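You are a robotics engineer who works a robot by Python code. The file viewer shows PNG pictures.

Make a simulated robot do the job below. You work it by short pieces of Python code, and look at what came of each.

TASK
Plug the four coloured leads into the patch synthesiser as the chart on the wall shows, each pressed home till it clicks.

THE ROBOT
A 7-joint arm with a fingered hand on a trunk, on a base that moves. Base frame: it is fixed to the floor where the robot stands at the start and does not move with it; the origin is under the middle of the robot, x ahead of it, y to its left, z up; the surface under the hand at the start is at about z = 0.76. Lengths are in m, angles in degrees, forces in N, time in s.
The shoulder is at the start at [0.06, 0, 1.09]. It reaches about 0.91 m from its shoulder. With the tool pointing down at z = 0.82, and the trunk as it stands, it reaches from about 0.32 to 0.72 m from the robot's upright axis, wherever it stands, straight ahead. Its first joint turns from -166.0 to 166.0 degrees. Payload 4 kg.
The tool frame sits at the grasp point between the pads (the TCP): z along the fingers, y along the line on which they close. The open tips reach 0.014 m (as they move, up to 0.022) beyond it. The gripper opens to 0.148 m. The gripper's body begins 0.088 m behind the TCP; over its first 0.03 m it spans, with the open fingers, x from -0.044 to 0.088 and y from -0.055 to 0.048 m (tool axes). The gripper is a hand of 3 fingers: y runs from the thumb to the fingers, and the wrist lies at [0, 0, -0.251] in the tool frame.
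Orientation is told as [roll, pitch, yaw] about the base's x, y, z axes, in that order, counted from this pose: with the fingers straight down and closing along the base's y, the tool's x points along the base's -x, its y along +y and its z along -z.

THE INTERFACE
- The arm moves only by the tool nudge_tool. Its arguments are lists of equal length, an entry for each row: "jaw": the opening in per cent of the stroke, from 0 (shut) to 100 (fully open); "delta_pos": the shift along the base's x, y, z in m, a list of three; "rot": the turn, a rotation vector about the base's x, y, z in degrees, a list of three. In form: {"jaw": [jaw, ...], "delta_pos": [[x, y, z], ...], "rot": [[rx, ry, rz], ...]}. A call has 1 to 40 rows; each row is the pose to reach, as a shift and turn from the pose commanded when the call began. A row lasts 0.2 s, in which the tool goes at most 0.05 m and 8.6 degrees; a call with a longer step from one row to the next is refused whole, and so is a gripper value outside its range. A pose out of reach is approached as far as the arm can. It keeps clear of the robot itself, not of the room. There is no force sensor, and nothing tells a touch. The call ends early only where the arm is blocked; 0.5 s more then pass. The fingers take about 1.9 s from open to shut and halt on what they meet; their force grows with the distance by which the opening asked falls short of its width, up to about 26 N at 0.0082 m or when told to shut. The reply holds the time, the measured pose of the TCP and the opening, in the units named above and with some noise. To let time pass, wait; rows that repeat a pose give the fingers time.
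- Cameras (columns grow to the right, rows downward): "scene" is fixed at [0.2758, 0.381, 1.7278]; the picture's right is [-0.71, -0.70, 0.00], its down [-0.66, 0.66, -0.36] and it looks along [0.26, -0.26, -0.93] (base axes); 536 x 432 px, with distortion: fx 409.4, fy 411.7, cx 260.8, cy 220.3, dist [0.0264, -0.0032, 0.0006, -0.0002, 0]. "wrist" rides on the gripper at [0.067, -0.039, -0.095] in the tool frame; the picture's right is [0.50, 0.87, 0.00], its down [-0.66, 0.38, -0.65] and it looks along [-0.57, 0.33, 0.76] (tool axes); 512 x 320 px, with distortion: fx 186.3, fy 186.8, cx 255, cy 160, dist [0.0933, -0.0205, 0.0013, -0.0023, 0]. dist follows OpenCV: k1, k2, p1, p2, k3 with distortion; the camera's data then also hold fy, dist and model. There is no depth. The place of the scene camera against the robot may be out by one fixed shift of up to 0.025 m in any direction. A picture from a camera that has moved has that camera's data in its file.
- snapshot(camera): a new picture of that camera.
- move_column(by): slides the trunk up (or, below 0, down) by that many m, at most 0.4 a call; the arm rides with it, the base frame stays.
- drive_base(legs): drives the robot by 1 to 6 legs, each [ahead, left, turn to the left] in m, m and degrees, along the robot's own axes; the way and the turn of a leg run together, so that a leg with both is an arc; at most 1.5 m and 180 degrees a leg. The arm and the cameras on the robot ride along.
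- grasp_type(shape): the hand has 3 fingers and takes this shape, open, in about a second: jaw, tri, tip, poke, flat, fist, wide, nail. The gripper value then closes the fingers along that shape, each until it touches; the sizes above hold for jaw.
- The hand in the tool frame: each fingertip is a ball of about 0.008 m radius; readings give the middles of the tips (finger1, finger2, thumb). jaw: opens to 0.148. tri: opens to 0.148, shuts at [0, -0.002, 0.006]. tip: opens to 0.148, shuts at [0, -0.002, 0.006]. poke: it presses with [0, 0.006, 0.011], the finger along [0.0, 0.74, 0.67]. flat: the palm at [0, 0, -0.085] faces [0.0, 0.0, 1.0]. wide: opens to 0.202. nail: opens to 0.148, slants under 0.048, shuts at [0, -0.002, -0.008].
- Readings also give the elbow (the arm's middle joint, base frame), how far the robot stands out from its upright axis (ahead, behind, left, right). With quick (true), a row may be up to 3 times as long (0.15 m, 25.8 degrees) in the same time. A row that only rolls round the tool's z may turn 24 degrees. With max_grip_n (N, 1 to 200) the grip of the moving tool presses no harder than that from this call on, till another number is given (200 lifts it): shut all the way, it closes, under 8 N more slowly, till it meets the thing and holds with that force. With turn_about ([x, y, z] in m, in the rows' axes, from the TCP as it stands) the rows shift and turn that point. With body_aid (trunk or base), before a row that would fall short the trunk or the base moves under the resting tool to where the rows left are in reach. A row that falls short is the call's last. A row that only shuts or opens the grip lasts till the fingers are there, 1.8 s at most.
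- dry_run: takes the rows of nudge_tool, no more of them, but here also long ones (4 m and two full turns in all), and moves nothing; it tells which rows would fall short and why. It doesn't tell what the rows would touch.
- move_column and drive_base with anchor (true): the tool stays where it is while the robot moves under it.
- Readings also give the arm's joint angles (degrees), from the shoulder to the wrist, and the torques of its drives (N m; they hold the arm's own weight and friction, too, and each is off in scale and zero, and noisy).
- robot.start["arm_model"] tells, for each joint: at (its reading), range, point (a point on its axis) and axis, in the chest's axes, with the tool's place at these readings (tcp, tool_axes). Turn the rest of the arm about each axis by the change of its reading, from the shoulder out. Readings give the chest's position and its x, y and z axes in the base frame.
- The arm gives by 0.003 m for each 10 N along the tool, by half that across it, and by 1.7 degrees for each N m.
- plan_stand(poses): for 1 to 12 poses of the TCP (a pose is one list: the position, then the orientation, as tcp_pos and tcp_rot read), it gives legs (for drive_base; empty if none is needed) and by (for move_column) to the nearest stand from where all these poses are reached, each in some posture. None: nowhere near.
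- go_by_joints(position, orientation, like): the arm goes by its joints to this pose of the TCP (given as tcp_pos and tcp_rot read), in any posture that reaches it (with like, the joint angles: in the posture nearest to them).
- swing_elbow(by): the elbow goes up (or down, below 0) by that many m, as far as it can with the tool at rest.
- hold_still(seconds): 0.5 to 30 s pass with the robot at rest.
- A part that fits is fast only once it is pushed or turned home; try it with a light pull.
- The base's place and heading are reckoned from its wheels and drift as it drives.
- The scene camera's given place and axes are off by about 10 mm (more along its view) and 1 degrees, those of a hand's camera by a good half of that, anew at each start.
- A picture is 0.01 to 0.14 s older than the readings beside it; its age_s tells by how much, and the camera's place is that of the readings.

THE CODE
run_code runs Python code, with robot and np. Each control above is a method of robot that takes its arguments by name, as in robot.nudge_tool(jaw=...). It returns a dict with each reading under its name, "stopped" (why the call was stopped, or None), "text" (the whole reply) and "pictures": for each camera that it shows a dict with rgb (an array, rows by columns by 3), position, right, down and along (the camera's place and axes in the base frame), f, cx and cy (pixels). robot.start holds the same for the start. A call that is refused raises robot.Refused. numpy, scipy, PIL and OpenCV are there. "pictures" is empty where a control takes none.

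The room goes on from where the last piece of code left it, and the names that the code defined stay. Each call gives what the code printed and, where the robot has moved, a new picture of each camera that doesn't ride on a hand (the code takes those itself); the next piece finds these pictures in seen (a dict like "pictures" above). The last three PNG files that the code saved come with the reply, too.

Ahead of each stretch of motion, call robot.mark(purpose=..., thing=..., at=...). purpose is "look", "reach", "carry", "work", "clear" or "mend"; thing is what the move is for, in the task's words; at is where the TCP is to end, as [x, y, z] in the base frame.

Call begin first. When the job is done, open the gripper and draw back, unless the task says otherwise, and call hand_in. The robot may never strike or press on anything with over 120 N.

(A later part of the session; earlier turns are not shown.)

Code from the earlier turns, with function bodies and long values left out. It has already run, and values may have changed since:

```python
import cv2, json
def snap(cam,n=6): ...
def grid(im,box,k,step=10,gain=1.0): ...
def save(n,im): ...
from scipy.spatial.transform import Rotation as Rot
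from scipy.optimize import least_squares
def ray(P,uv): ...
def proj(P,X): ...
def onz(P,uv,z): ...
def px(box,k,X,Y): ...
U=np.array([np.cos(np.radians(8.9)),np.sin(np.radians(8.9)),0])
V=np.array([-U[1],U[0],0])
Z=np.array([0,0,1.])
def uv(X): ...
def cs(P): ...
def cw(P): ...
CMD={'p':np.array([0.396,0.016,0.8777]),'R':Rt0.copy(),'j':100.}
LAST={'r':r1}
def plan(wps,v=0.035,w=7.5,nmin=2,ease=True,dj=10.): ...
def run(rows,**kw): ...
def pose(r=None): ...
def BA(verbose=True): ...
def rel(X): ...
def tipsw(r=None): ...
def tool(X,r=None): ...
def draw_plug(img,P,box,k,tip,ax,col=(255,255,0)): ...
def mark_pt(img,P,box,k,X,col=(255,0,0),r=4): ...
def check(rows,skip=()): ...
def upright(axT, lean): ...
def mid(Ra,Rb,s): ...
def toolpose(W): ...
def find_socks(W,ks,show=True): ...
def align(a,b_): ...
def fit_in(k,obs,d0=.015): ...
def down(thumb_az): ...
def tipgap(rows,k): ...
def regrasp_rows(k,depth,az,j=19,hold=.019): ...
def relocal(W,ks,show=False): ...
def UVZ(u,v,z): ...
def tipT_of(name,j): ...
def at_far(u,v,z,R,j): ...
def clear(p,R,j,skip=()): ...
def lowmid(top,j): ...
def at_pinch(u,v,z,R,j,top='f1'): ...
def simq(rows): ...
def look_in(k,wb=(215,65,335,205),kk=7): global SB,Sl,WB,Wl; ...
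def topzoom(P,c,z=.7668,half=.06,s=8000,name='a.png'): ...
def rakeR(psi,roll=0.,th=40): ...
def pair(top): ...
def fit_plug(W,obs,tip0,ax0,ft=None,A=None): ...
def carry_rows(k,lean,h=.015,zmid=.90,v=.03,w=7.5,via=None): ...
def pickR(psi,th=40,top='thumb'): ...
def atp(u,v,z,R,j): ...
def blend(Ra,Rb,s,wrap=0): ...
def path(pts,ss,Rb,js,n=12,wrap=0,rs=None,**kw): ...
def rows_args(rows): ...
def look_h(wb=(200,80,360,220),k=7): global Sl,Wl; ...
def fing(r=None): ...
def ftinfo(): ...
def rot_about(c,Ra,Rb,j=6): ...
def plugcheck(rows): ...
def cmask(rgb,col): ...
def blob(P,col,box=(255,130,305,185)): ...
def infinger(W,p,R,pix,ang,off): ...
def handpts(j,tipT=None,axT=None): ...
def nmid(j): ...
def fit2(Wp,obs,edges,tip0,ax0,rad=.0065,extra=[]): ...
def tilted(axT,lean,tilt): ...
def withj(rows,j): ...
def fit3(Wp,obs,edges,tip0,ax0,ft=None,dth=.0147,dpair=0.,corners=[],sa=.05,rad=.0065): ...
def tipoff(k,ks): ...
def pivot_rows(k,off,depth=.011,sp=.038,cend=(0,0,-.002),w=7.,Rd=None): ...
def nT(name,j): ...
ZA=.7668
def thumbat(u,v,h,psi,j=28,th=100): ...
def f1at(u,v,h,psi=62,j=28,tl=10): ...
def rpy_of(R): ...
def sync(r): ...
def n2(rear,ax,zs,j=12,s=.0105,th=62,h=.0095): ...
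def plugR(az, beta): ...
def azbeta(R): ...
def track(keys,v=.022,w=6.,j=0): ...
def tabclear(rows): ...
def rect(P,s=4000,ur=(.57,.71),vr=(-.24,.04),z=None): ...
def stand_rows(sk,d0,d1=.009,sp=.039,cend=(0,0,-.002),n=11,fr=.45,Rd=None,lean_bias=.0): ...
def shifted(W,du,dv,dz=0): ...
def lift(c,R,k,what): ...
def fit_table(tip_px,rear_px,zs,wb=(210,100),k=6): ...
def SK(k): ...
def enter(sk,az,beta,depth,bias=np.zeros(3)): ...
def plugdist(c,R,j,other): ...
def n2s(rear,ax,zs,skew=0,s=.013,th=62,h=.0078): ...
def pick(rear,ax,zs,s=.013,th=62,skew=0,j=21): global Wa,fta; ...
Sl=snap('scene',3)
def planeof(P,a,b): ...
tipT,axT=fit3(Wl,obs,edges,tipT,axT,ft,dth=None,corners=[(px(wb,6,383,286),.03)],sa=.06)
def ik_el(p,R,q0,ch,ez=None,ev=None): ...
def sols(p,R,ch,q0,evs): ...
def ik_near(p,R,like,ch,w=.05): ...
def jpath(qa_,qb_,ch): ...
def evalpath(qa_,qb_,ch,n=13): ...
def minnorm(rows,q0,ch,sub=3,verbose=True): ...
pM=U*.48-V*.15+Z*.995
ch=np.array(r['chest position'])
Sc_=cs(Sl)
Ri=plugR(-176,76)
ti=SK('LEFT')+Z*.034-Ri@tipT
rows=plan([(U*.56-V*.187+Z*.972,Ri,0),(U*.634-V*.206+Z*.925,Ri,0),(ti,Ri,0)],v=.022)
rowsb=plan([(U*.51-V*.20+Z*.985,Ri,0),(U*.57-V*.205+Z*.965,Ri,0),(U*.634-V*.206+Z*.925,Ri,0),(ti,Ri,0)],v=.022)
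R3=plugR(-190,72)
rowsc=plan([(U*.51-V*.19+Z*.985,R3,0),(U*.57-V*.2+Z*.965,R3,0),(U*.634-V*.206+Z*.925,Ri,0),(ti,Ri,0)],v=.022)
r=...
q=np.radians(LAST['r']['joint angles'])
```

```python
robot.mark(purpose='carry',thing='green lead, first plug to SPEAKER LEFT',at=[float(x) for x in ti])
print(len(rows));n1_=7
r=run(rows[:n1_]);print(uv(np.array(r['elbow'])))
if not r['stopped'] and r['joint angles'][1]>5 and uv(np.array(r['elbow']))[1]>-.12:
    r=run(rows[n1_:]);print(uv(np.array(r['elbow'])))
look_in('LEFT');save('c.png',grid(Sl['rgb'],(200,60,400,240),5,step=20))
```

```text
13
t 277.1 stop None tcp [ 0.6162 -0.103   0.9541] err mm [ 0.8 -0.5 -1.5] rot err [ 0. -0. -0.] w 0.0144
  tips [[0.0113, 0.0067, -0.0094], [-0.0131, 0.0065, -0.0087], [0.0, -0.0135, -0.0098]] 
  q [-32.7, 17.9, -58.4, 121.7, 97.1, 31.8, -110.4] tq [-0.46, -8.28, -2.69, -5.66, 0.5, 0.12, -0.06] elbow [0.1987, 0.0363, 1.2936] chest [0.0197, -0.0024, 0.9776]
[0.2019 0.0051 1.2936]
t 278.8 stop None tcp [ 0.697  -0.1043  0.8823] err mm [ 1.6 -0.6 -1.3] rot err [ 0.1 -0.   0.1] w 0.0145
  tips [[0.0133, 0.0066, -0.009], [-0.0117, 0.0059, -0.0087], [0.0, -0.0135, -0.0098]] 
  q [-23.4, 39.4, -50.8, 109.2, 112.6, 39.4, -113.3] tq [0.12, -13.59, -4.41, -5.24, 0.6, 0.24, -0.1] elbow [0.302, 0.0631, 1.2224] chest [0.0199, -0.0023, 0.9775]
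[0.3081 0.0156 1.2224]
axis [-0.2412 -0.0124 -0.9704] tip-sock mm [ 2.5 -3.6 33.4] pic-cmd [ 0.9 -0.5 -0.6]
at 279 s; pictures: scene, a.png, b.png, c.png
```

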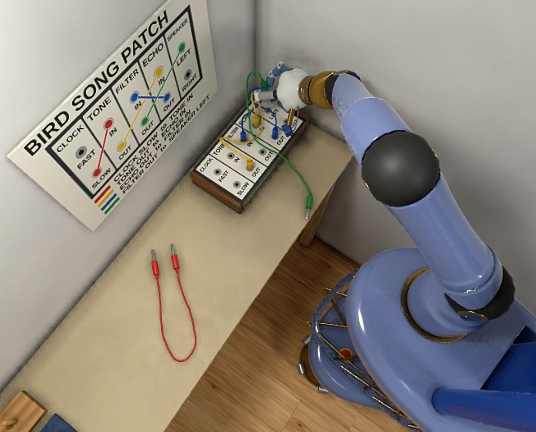

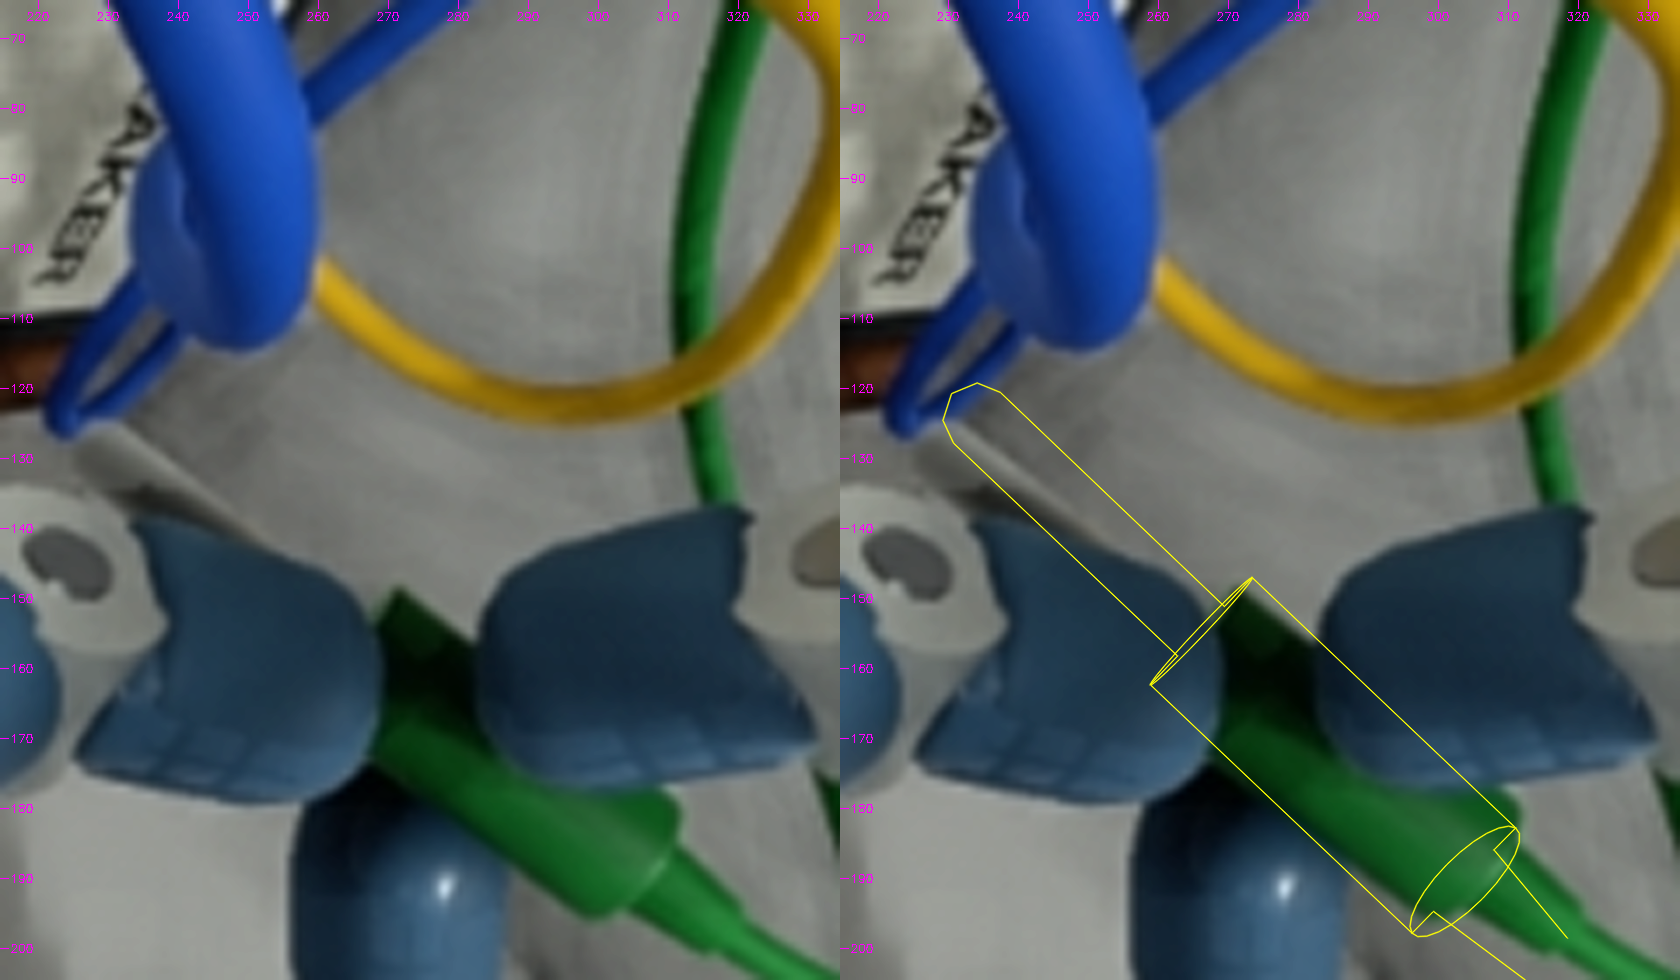

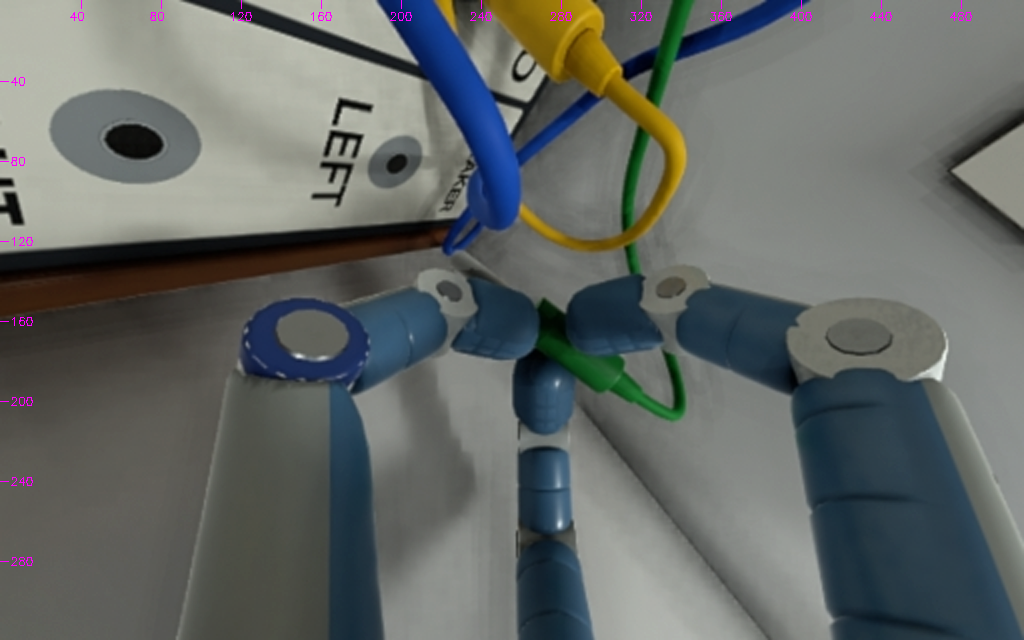

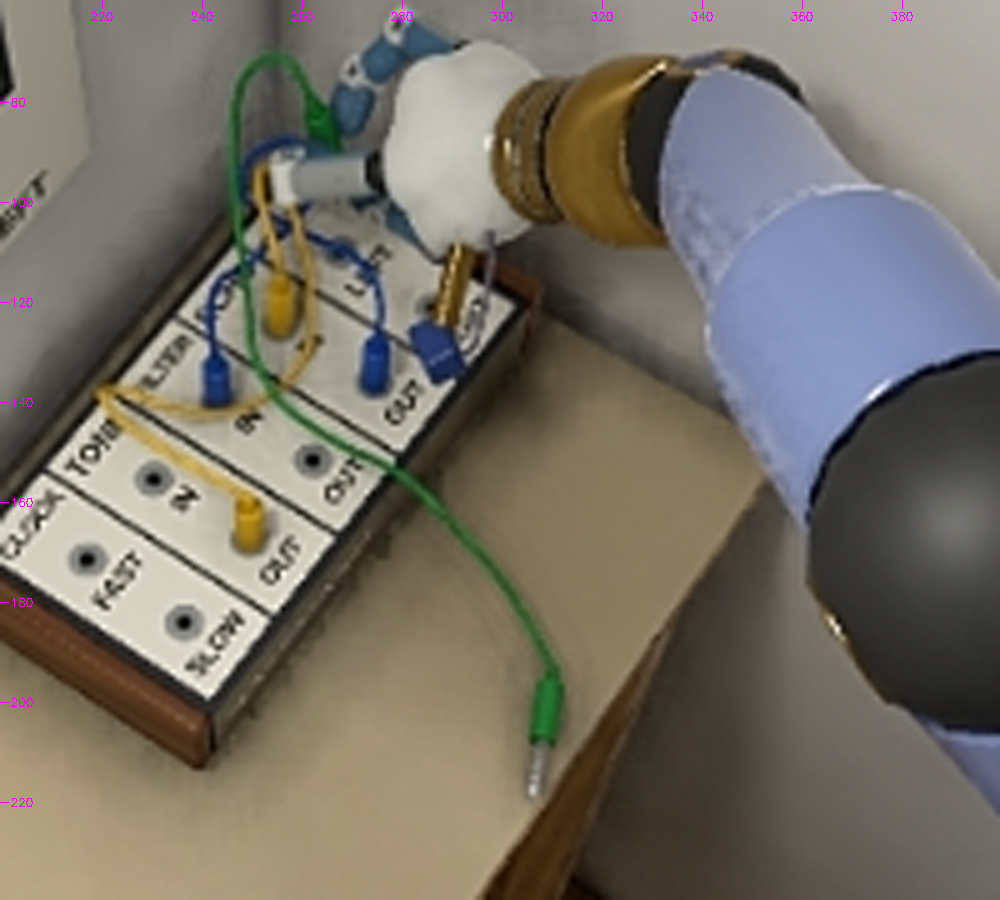

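```python
Wn=snap('wrist',6);Wl=Wn
P_=lambda x,y:px((215,65),7,x,y)
ft=np.array(LAST['r']['fingertips'])
t_old,a_old=tipT.copy(),axT.copy()
tipT,axT=fit3(Wl,[(cw(Wl),P_(105,453),.003,.5)],[P_(440,617),P_(420,803),P_(500,858),P_(560,898),P_(190,479),P_(240,519)][:4],t_old,a_old,ft,dth=None,corners=[(P_(400,588),.030),(P_(597,919),.062)],sa=.1)
ftinfo()
look_in('LEFT')
off=tipoff('LEFT',['LEFT','RIGHT'])
```

```text
tip [ 0.0036 -0.0353  0.0076] ax [ 0.0609 -0.9481  0.3122] res [-0.6  0.3  1.2  3.   0.7 -1.4  0.1  0.3 -0.9  1.3 -0.2] sd [1.4 0.5 2.2] moved mm [-1.4 -2.1 -6.1]
  tips along [44.3 45.1 26.3] across [-2.7 -2.6 -9.7] dist [12.7 12.8  9.9]
axis [-0.3532 -0.0652 -0.9333] tip-sock mm [-3.4 -5.6 35.8] pic-cmd [ 0.9 -0.5 -0.6]
LEFT off mm 2.0 -4.0 dia 7.3
RIGHT off mm 0.8 -3.9 dia 7.4
cam shift mm [-0.7  2.6 -1.5] [0.03 0.01 0.01] res 0.03
tip-sock mm [-4.1 -3.  34.2] axis [-0.3532 -0.0652 -0.9333]
at 279 s; pictures: a.png, b.png
```

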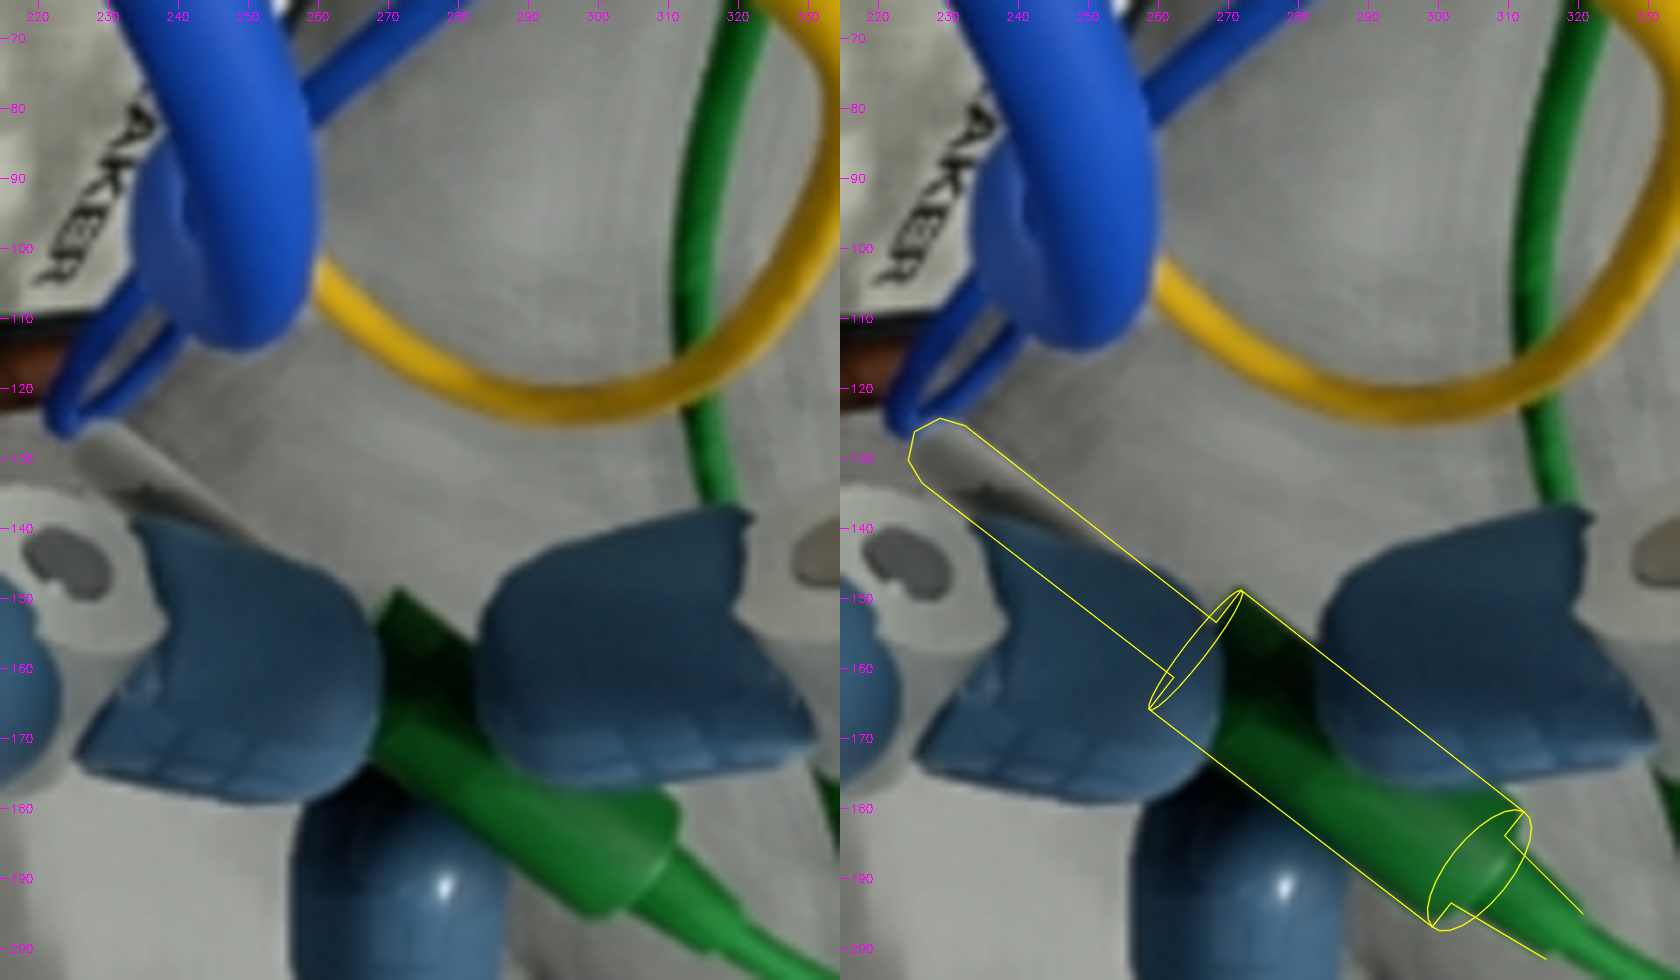

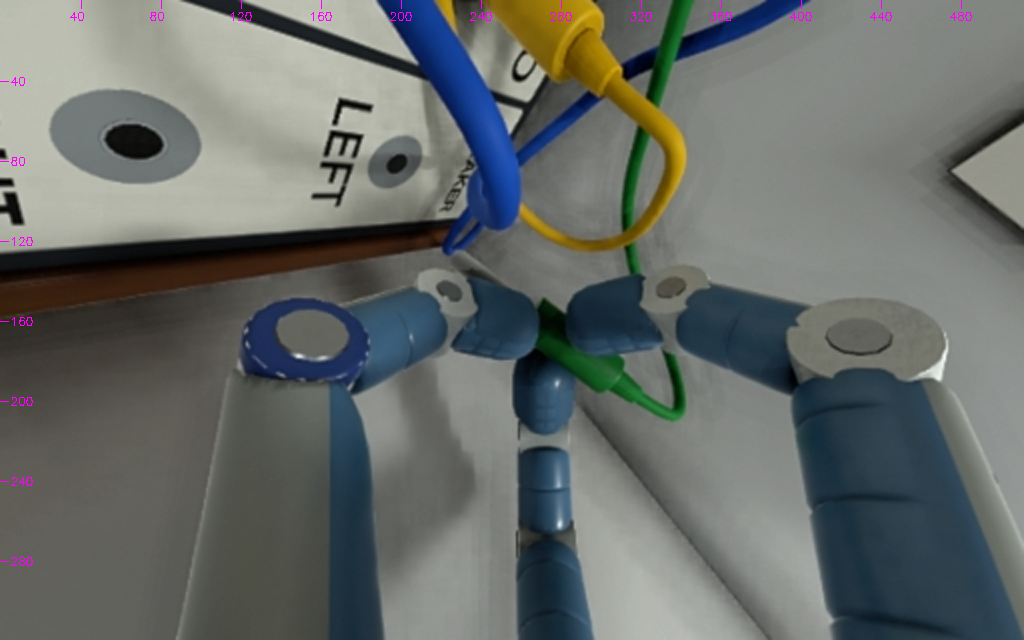

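```python
from scipy.ndimage import map_coordinates
def edge_at(W,P0,n,half=2.5,chan=None):
    img=W['rgb'].astype(float);ts=np.arange(-half,half+.01,.125);Q=P0+ts[:,None]*n;tt=np.array([-n[1],n[0]])
    prof=np.mean([np.stack([map_coordinates(img[...,c],[Q[:,1]+o*tt[1],Q[:,0]+o*tt[0]],order=3) for c in range(3)],1) for o in (-.7,0,.7)],0)
    g=np.linalg.norm(np.gradient(prof,axis=0),axis=1) if chan is None else np.abs(np.gradient(prof@np.array(chan)))
    i=g.argmax();lo,hi=max(0,i-8),min(len(g),i+9);w=np.maximum(0,g[lo:hi]-g[i]*.5)
    return P0+n*(ts[lo:hi]@w/w.sum()),g[i]*8
Wn=snap('wrist',10);Wl=Wn
K=14;B=(222,118,330,210);im=grid(Wn['rgb'],B,K,gain=1.5)
save('a.png',im)
```

```text
at 279 s; pictures: a.png
```

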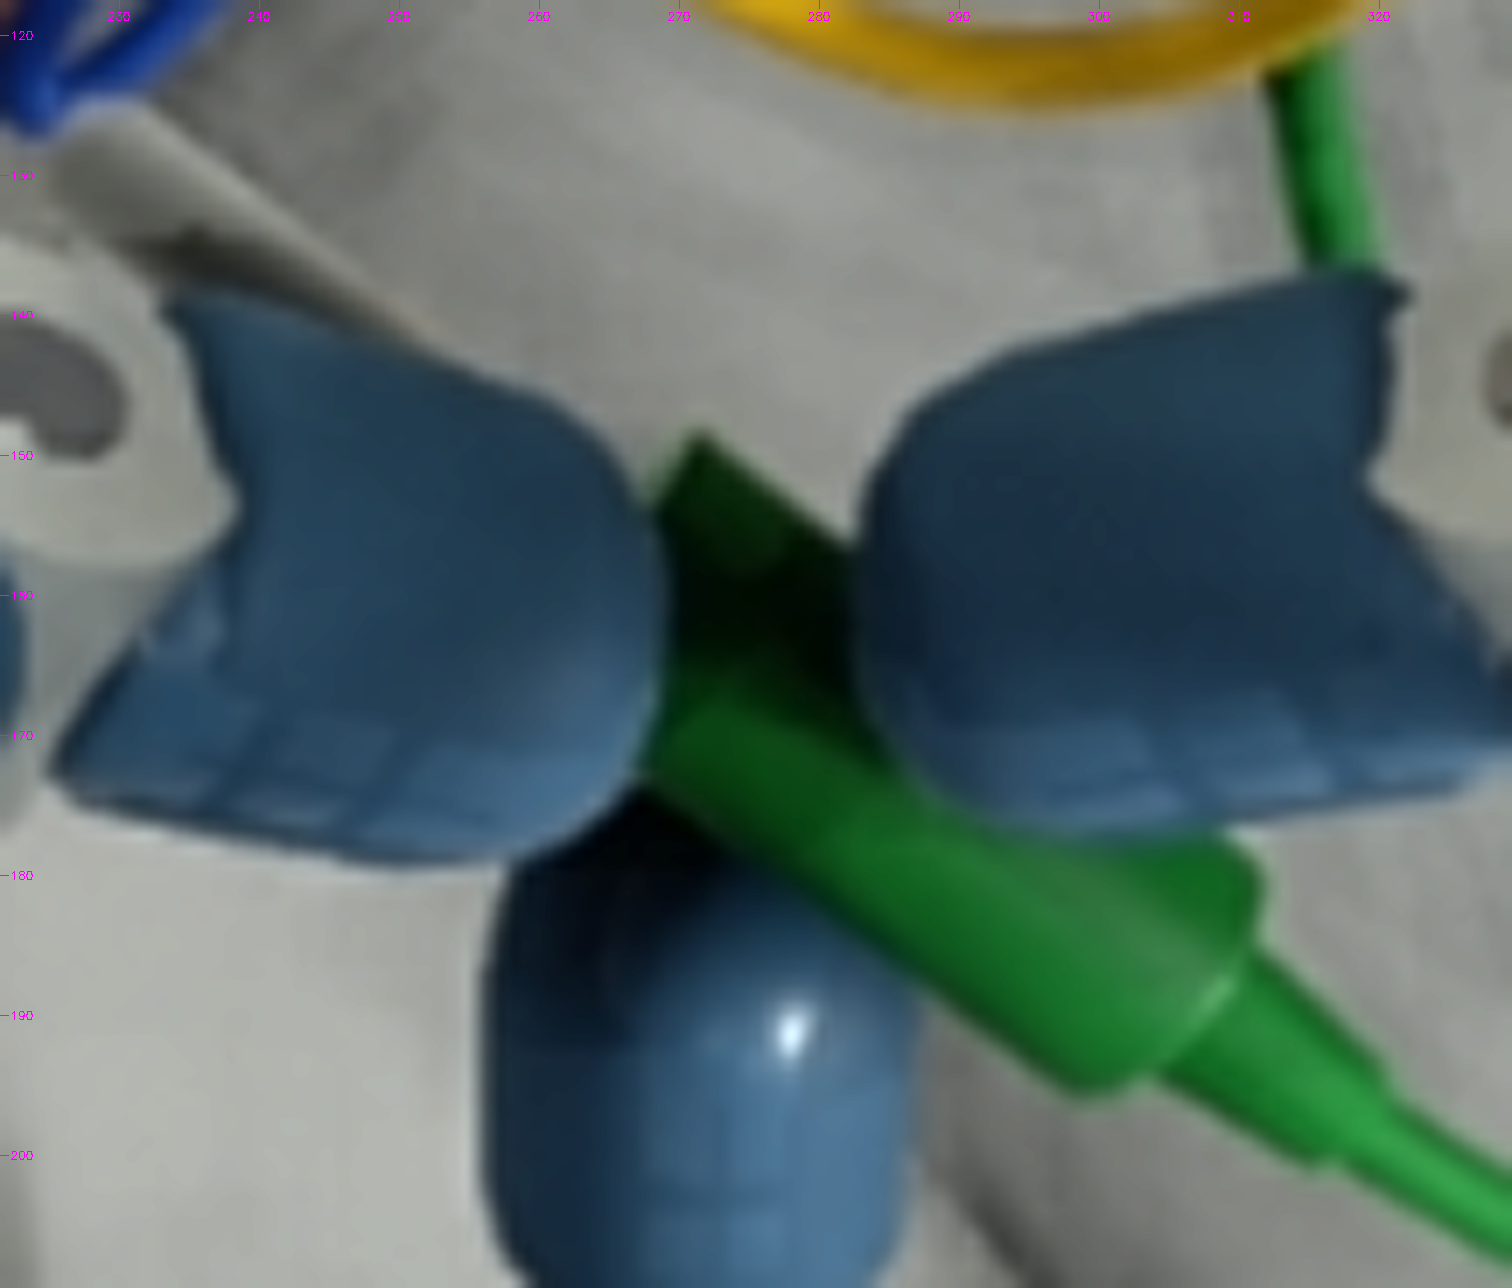

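```python
def silfit(W,E,t0,a0,ft,ball=None,rims=[],sa=.1,sp=.002):
    """E: list of (px,s-range radius fn) silhouette points: (px, r0, slope, s0)"""
    p,R=toolpose(W);C=cw(W);o_=R.T@(C['position']-p)
    def unp(x):
        a=a0+x[3:6];return x[:3],a/np.linalg.norm(a)
    def f(x):
        t,a=unp(x);r=[[x[3:6]@a0*100],x[3:6]/sa,((t-a*.044)-(t0-a0*.044))/sp]
        for e,r0,sl,s0 in E:
            d_=R.T@ray(C,np.array(e,float))[0];n=np.cross(d_,a);n/=np.linalg.norm(n)
            A=np.c_[d_,a];s=np.linalg.lstsq(A,t-o_,rcond=None)[0][1]
            r.append([(abs((o_-t)@n)-(r0+sl*(s-s0)))/.00015])
        for e in ball or []:
            d_=R.T@ray(C,np.array(e,float))[0];r.append([(np.linalg.norm(np.cross(t-a*.003-o_,d_))-.003)/.0002])
        for e,s,rad,sg in rims:
            e1=np.cross(a,o_-t);e1/=np.linalg.norm(e1);e2=np.cross(a,e1);an=np.linspace(0,2*np.pi,721)[:,None]
            X=t-a*s+rad*(np.cos(an)*e1+np.sin(an)*e2);X=X[((o_-X)*(X-(t-a*s))).sum(1)>-2e-5]
            q_=proj(C,p+X@R.T);i=np.argmin(np.linalg.norm(q_-e,axis=1));dirn=proj(C,p+R@(t-a*(s+.001)))[0]-proj(C,p+R@(t-a*s))[0]
            r.append([((q_[i]-e)@dirn/np.linalg.norm(dirn))/sg])
        d=np.linalg.norm(np.cross(ft-t,a),axis=1);r.append([(d[0]-d[1])/.0008])
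        return np.concatenate(r)
    o=least_squares(f,np.r_[t0,0,0,0],x_scale=.001,diff_step=None);t,a=unp(o.x)
    sd=np.sqrt(np.diag(np.linalg.inv(o.jac.T@o.jac)))[:3]*1000
    print('tip',t,'ax',a,'res',o.fun[7:].round(1),'sd',sd.round(1),'moved',((t-t0)*1000).round(1));return t,a
P14=lambda x,y:px(B[:2],14,x,y)
nrm=np.array([-.61,.79])
E=[]
for (x,y),r0,sl,s0 in [((180,135),.003,0,0),((230,175),.003,0,0),((400,325),.003,0,0),((760,475),.0065,0,0),((820,522),.0065,0,0),((960,1008),.0065,0,0),((1030,1065),.0065,0,0),((1000,1040),.0065,0,0),((1228,838),.0065,0,0)]:
    e,g=edge_at(Wn,P14(x,y),nrm,half=1.75);print(np.round(e-P14(x,y),2),round(g));E.append((e,r0,sl,s0))
fr,_=edge_at(Wn,P14(675,455),np.array([.79,.61]),half=1.75)
t2,a2=silfit(Wn,E,tipT,axT,ft,ball=[P14(50,165),P14(70,122),P14(62,205)],rims=[(fr,.030,.0065,.3),(P14(1225,990),.0617,.0062,.6)])
t3,a3=silfit(Wn,E,t_old,a_old,ft,ball=[P14(50,165),P14(70,122),P14(62,205)],rims=[(fr,.030,.0065,.3),(P14(1225,990),.0617,.0062,.6)],sa=.06,sp=.001)
```

```text
[ 0.12 -0.16] 55
[ 0.22 -0.29] 53
[-0.04  0.06] 35
[-0.12  0.16] 76
[-0.09  0.11] 89
[-0.29  0.38] 50
[-0.14  0.18] 55
[-0.19  0.24] 53
[-0.11  0.15] 59
tip [ 0.0007 -0.0339  0.012 ] ax [ 0.0002 -0.9162  0.4008] res [ 0.8  1.2 -4.7  1.1  1.2  0.6  0.2  0.1  0.7 -0.1  0.1 -0.9 -0.5  1.5  0.3] sd [0.3 0.2 0.3] moved [-2.9  1.4  4.4]
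tip [ 0.0089 -0.036   0.0078] ax [ 0.1676 -0.9432  0.2869] res [-12.9 -14.7 -14.4 -11.3  -9.1   1.   -1.4  -0.7   4.7  13.4   4.5  18.4   3.3  -2.3  -1. ] sd [0.8 0.5 1.1] moved [ 3.9 -2.7 -5.9]
at 279 s; pictures: none, as the robot has not moved
```

```python
def silfit(W,E,t0,a0,ft,ball=None,rims=[],sa=.1,sp=.002):
    p,R=toolpose(W);C=cw(W);o_=R.T@(C['position']-p);rr=lambda e:R.T@ray(C,np.array(e,float))[0]
    E=[(rr(e),)+tuple(x) for e,*x in E];ball=[rr(e) for e in ball or []];rims=[(rr(e),)+tuple(x) for e,*x in rims]
    def unp(x):
        a=a0+x[3:6];return x[:3],a/np.linalg.norm(a)
    def f(x):
        t,a=unp(x);r=[[x[3:6]@a0*100],x[3:6]/sa,((t-a*.044)-(t0-a0*.044))/sp]
        for d_,r0,sl,s0 in E:
            n=np.cross(d_,a);n/=np.linalg.norm(n);s=np.linalg.lstsq(np.c_[d_,a],t-o_,rcond=None)[0][1]
            r.append([(abs((o_-t)@n)-(r0+sl*(s-s0)))/.00015])
        for d_ in ball: r.append([(np.linalg.norm(np.cross(t-a*.003-o_,d_))-.003)/.00025])
        for d_,s,rad,sg in rims:
            w=o_-t;wp=w-a*(w@a);dp=d_-a*(d_@a);A=dp@dp;b=wp@dp;l=(-b-np.sqrt(max(1e-12,b*b-A*(wp@wp-rad**2))))/A
            r.append([(-(w+l*d_)@a-s)/sg])
        d=np.linalg.norm(np.cross(ft-t,a),axis=1);r.append([(d[0]-d[1])/.0008])
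        return np.concatenate(r)
    o=least_squares(f,np.r_[t0,0,0,0],x_scale=[.001]*3+[.02]*3);t,a=unp(o.x)
    sd=np.sqrt(np.diag(np.linalg.inv(o.jac.T@o.jac)))[:3]*1000
    print('tip',t,'ax',a,'res',o.fun[7:].round(1),'sd',sd.round(1),'moved',((t-t0)*1000).round(1));return t,a
E2=E[:2]+E[3:]
bl=[P14(50,165),P14(70,122),P14(62,205)];rm=[(fr,.030,.0065,.0003),(P14(1225,990),.0616,.0065,.0004)]
t2,a2=silfit(Wn,E2,tipT,axT,ft,ball=bl,rims=rm,sa=.3,sp=.005)
t3,a3=silfit(Wn,E2,t_old,a_old,ft,ball=bl,rims=rm,sa=.1,sp=.0015)
for t,a in ((t2,a2),(t3,a3)): print((np.linalg.norm(np.cross(ft-t,a),axis=1)*1000).round(1),((t-ft)@a*1000).round(1))
```

```text
tip [ 0.0007 -0.0339  0.0124] ax [-0.0026 -0.9119  0.4104] res [-0.4  0.1  0.5  0.6  0.7  0.2  0.2  0.5  0.2 -0.2 -0.   0.7 -1.1 -0.1] sd [0.5 0.3 0.8] moved [-2.9  1.4  4.8]
tip [ 0.009  -0.0358  0.0076] ax [ 0.1738 -0.9442  0.2798] res [-13.  -14.9 -10.8  -8.6   0.3  -2.1  -1.3   5.7  10.7   3.7  14.5  -2.7   2.   -0.5] sd [0.9 0.5 1.3] moved [ 4.  -2.6 -6.1]
[12.8 12.9 11.9] [45.7 44.9 27.7]
[12.7 13.1 11.2] [43.9 47.5 27.5]
at 279 s; pictures: none, as the robot has not moved
```

```python
tipT,axT=t2,a2
off=tipoff('LEFT',['LEFT','RIGHT']);sk=CMD['p']+CMD['R']@tipT-off;print(uv(sk),uv(SK('LEFT')),azbeta(CMD['R']))
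print('thumb az now',np.degrees(np.arctan2(*(-CMD['R'][:2,1])[::-1])))
H0=handpts(0);print(H0.round(3))
save_=dict(CMD)
for az_,b_ in [(-176,76),(-172,76),(-168,76),(-172,73),(-168,73)]:
    rows=enter(sk,az_,b_,.005);print(az_,b_,'cam',uv(rows[-1][0]+rows[-1][1]@H0[21,:3]).round(3));check(rows)
for ta in (186,190,194,198):
    p_=sk+Z*.008;X=uv(p_+H0[:,:3]@down(ta).T);print(ta,{k:(round(v[0]*1000),v[1]) for k,v in clear(p_,down(ta),0).items()})
```

```text
LEFT off mm 2.0 -4.0 dia 7.3
RIGHT off mm 0.8 -3.9 dia 7.4
cam shift mm [-0.7  2.6 -1.5] [0.03 0.01 0.01] res 0.03
tip-sock mm [ 0.9 -5.3 32.5] axis [-0.2461 -0.1169 -0.9622]
[ 0.659  -0.2067  0.8171] [ 0.6605 -0.2079  0.8149] (np.float64(-153.75399724672764), np.float64(74.07185993841212))
thumb az now -165.9621646236284
[[ 0.007  0.004 -0.008  0.008]
 [ 0.025  0.014 -0.016  0.009]
 [ 0.037  0.021 -0.031  0.009]
 [ 0.049  0.028 -0.046  0.011]
 [ 0.038  0.022 -0.07   0.01 ]
 [ 0.028  0.016 -0.095  0.014]
 [-0.007  0.004 -0.008  0.008]
 [-0.025  0.014 -0.016  0.009]
 [-0.037  0.021 -0.031  0.009]
 [-0.049  0.028 -0.046  0.011]
 [-0.038  0.022 -0.07   0.01 ]
 [-0.028  0.016 -0.095  0.014]
 [-0.    -0.008 -0.008  0.008]
 [-0.    -0.029 -0.016  0.009]
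 [-0.    -0.043 -0.031  0.009]
 [-0.    -0.056 -0.046  0.011]
 [-0.    -0.044 -0.07   0.01 ]
 [-0.    -0.032 -0.095  0.014]
 [ 0.     0.    -0.12   0.046]
 [ 0.     0.    -0.18   0.036]
 [ 0.     0.    -0.251  0.042]
 [ 0.071 -0.041 -0.1    0.017]
 [ 0.05  -0.03  -0.115  0.01 ]]
-176 76 cam [ 0.572 -0.129  0.876]
rows 6 {'table': (59, 5, 15), 'back': (71, 1, 1), 'right': (11, 1, 9), 'box': (4, 5, 15), 'FIN': (55, 5, 3), 'TOUT': (69, 5, 21), 'EOUT': (17, 5, 21), 'EIN': (15, 5, 2)}
-172 76 cam [ 0.566 -0.135  0.876]
rows 6 {'table': (59, 5, 15), 'back': (73, 0, 1), 'right': (11, 1, 9), 'box': (4, 5, 15), 'FIN': (56, 5, 3), 'TOUT': (77, 5, 21), 'EOUT': (18, 5, 21), 'EIN': (15, 5, 2)}
-168 76 cam [ 0.562 -0.142  0.876]
rows 6 {'table': (59, 5, 15), 'back': (72, 1, 7), 'right': (10, 5, 9), 'box': (4, 5, 15), 'FIN': (57, 5, 3), 'TOUT': (83, 0, 21), 'EOUT': (20, 5, 21), 'EIN': (15, 5, 2)}
-172 73 cam [ 0.57  -0.135  0.881]
rows 6 {'table': (62, 5, 15), 'back': (70, 1, 1), 'right': (11, 1, 9), 'box': (7, 5, 15), 'FIN': (56, 5, 3), 'TOUT': (77, 5, 21), 'EOUT': (18, 5, 21), 'EIN': (15, 5, 2)}
-168 73 cam [ 0.565 -0.141  0.881]
rows 6 {'table': (62, 5, 15), 'back': (69, 1, 7), 'right': (10, 5, 9), 'box': (7, 5, 15), 'FIN': (56, 5, 3), 'TOUT': (83, 0, 21), 'EOUT': (20, 5, 21), 'EIN': (15, 5, 2)}
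186 {'table': (64, 0), 'back': (43, 18), 'right': (10, 9), 'box': (9, 0), 'FIN': (53, 3), 'TOUT': (91, 21), 'EOUT': (37, 15), 'EIN': (15, 2)}
190 {'table': (64, 0), 'back': (43, 18), 'right': (12, 9), 'box': (9, 0), 'FIN': (50, 3), 'TOUT': (92, 21), 'EOUT': (41, 15), 'EIN': (12, 2)}
194 {'table': (64, 0), 'back': (43, 18), 'right': (14, 9), 'box': (9, 0), 'FIN': (47, 3), 'TOUT': (94, 21), 'EOUT': (43, 21), 'EIN': (9, 3)}
198 {'table': (64, 0), 'back': (42, 9), 'right': (17, 9), 'box': (9, 0), 'FIN': (45, 3), 'TOUT': (97, 21), 'EOUT': (42, 21), 'EIN': (5, 3)}
at 279 s; pictures: none, as the robot has not moved
```

```python
AZ=-168
rows=enter(sk,AZ,76,.005)
Rs=Rot.from_matrix(np.array([CMD['R']]+[r_[1] for r_ in rows]));print(np.degrees((Rs[1:]*Rs[:-1].inv()).magnitude()).round(1))
robot.mark(purpose='work',thing='green plug into SPEAKER LEFT',at=[float(x) for x in rows[-1][0]])
r=run(rows);fing()
look_in('LEFT',wb=(205,85,325,205),kk=7)
save('c.png',grid(Sl['rgb'],(200,60,400,240),5,step=20))
```

```text
[3.2 3.2 0.  0.  0.  0. ]
t 280.6 stop None tcp [ 0.695  -0.1012  0.8478] err mm [ 1.9 -0.2  1.4] rot err [0.2 0.1 0.1] w 0.0144
  tips [[0.0112, 0.0075, -0.0096], [-0.013, 0.0067, -0.0083], [-0.0009, -0.0131, -0.0108]] 
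  q [-17.2, 44.2, -46.9, 108.4, 115.6, 48.7, -116.8] tq [0.65, -12.55, -4.0, -2.92, 0.16, 0.18, -0.09] elbow [0.3292, 0.0481, 1.2007] chest [0.0199, -0.0023, 0.9775]
t 280.6 w 0.0144 r [13.5 14.6 13.1] z [ -9.6  -8.3 -10.8] y [7.5 6.7]
axis [-0.2392 -0.0468 -0.9698] tip-sock mm [-0.2 -3.5 -3. ] pic-cmd [ 1.2 -1.1 -0.4]
at 281 s; pictures: scene, a.png, b.png, c.png
```

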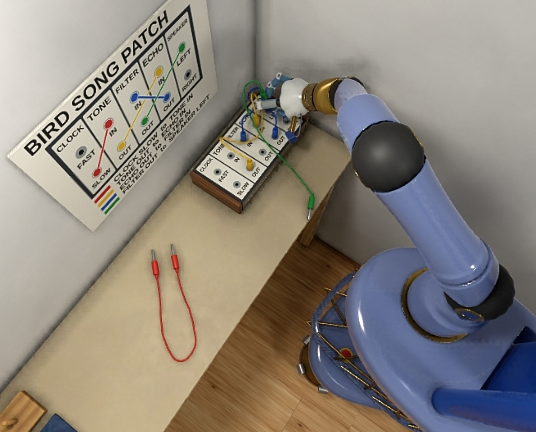

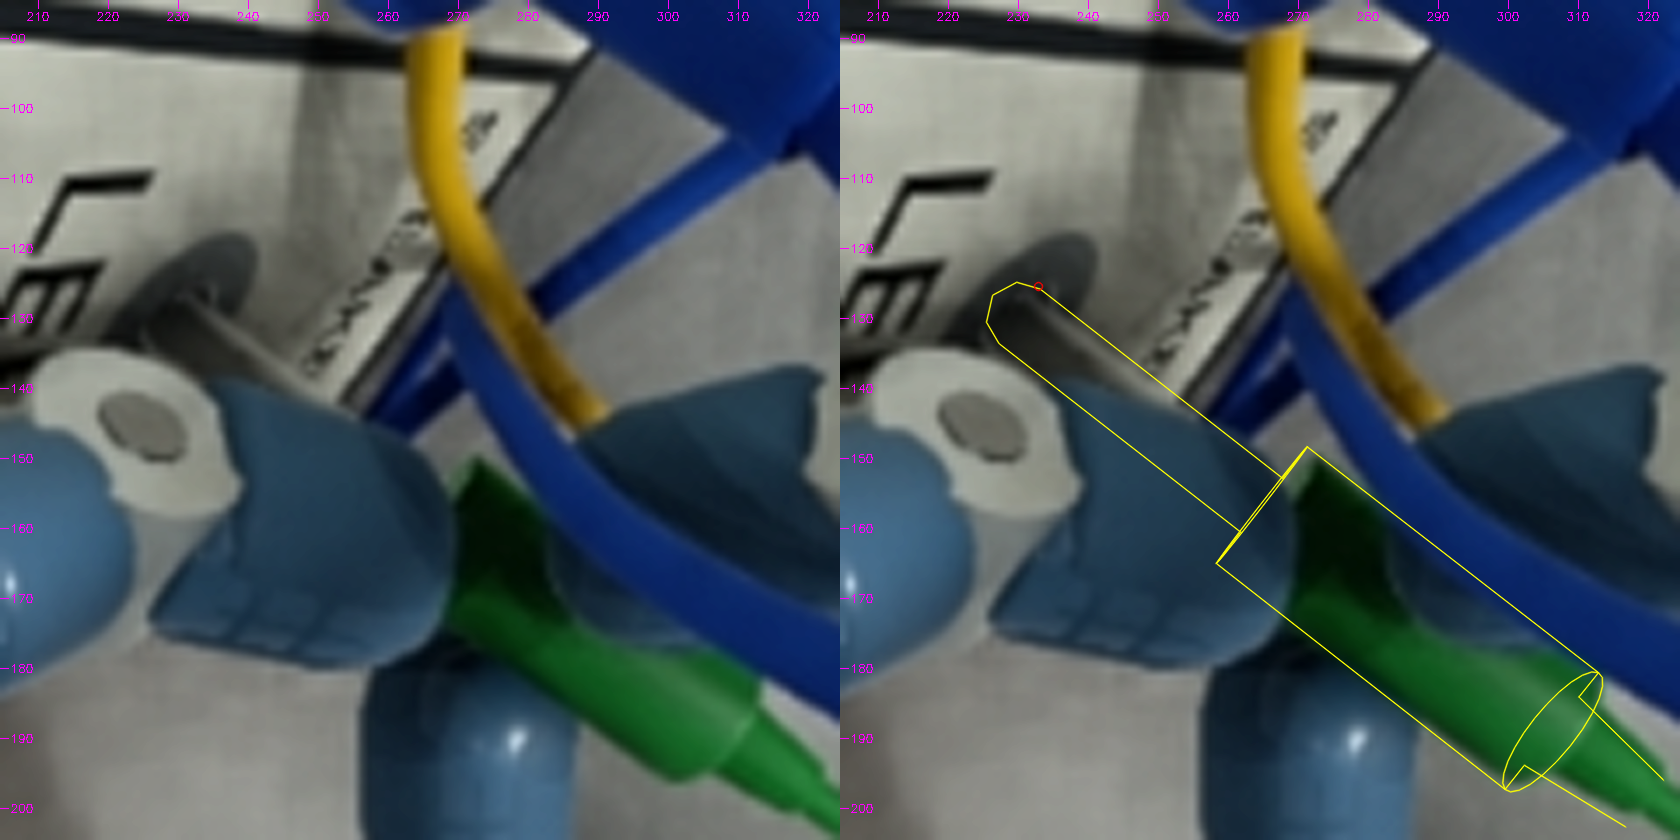

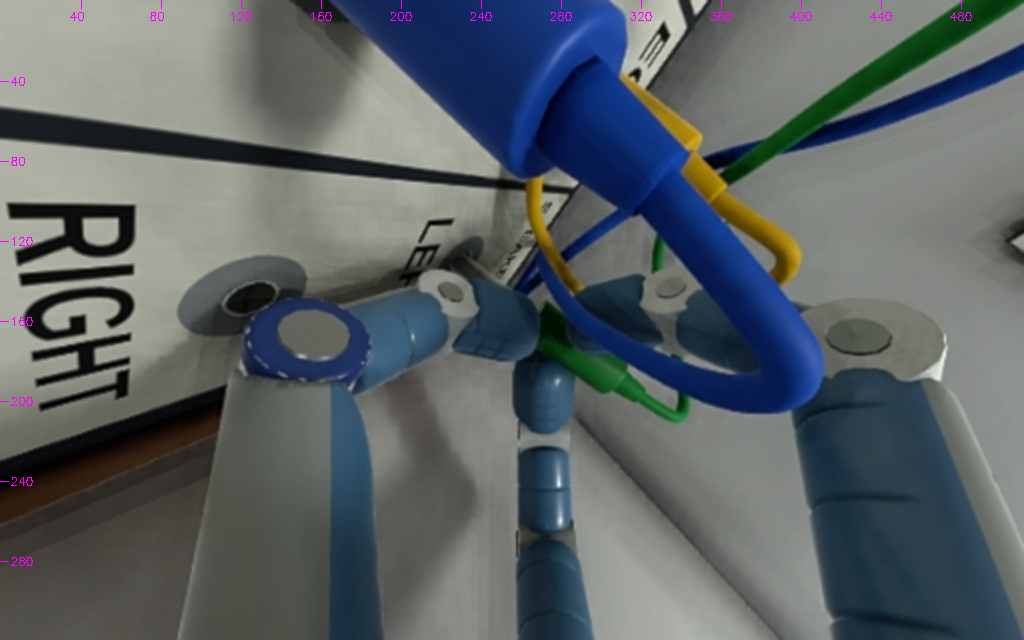

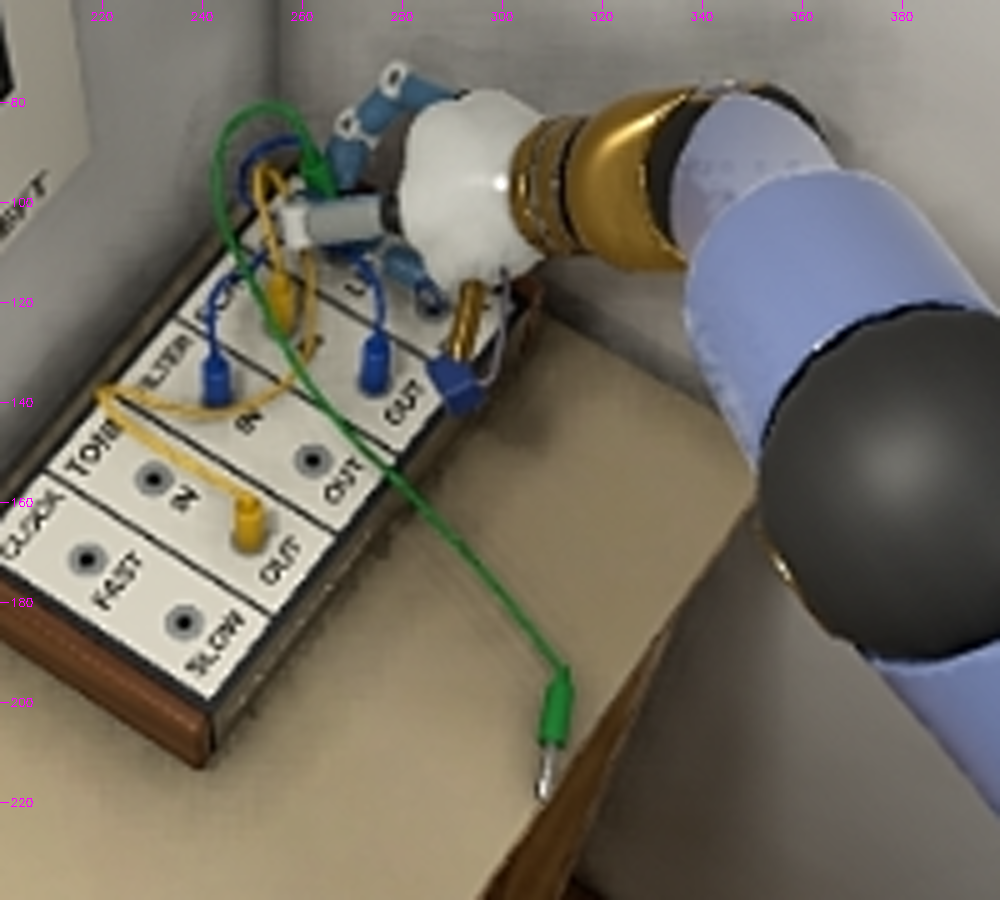

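```python
Wn=snap('wrist',12);Wl=Wn
Wr,sh=relocal(Wn,['RIGHT'],False) if False else (shifted(Wn,0,0),None)
K=28;B=(214,112,256,148);im=grid(Wn['rgb'],B,K,gain=2.4,step=5);raw=im.copy()
def circ(im,P,B,K,c,rad,col=(255,0,0)):
    an=np.linspace(0,2*np.pi,60)[:,None];X=c+rad*(np.cos(an)*U+np.sin(an)*V)
    q_=((proj(P,X)-np.array(B[:2])+.5)*K*16).astype(np.int32);cv2.polylines(im,[q_],False,col,1,cv2.LINE_AA,4)
for rad in (.0036,.009): circ(im,cw(Wn),B,K,sk,rad)
save('a.png',raw);save('b.png',im)
```

```text
at 281 s; pictures: a.png, b.png
```

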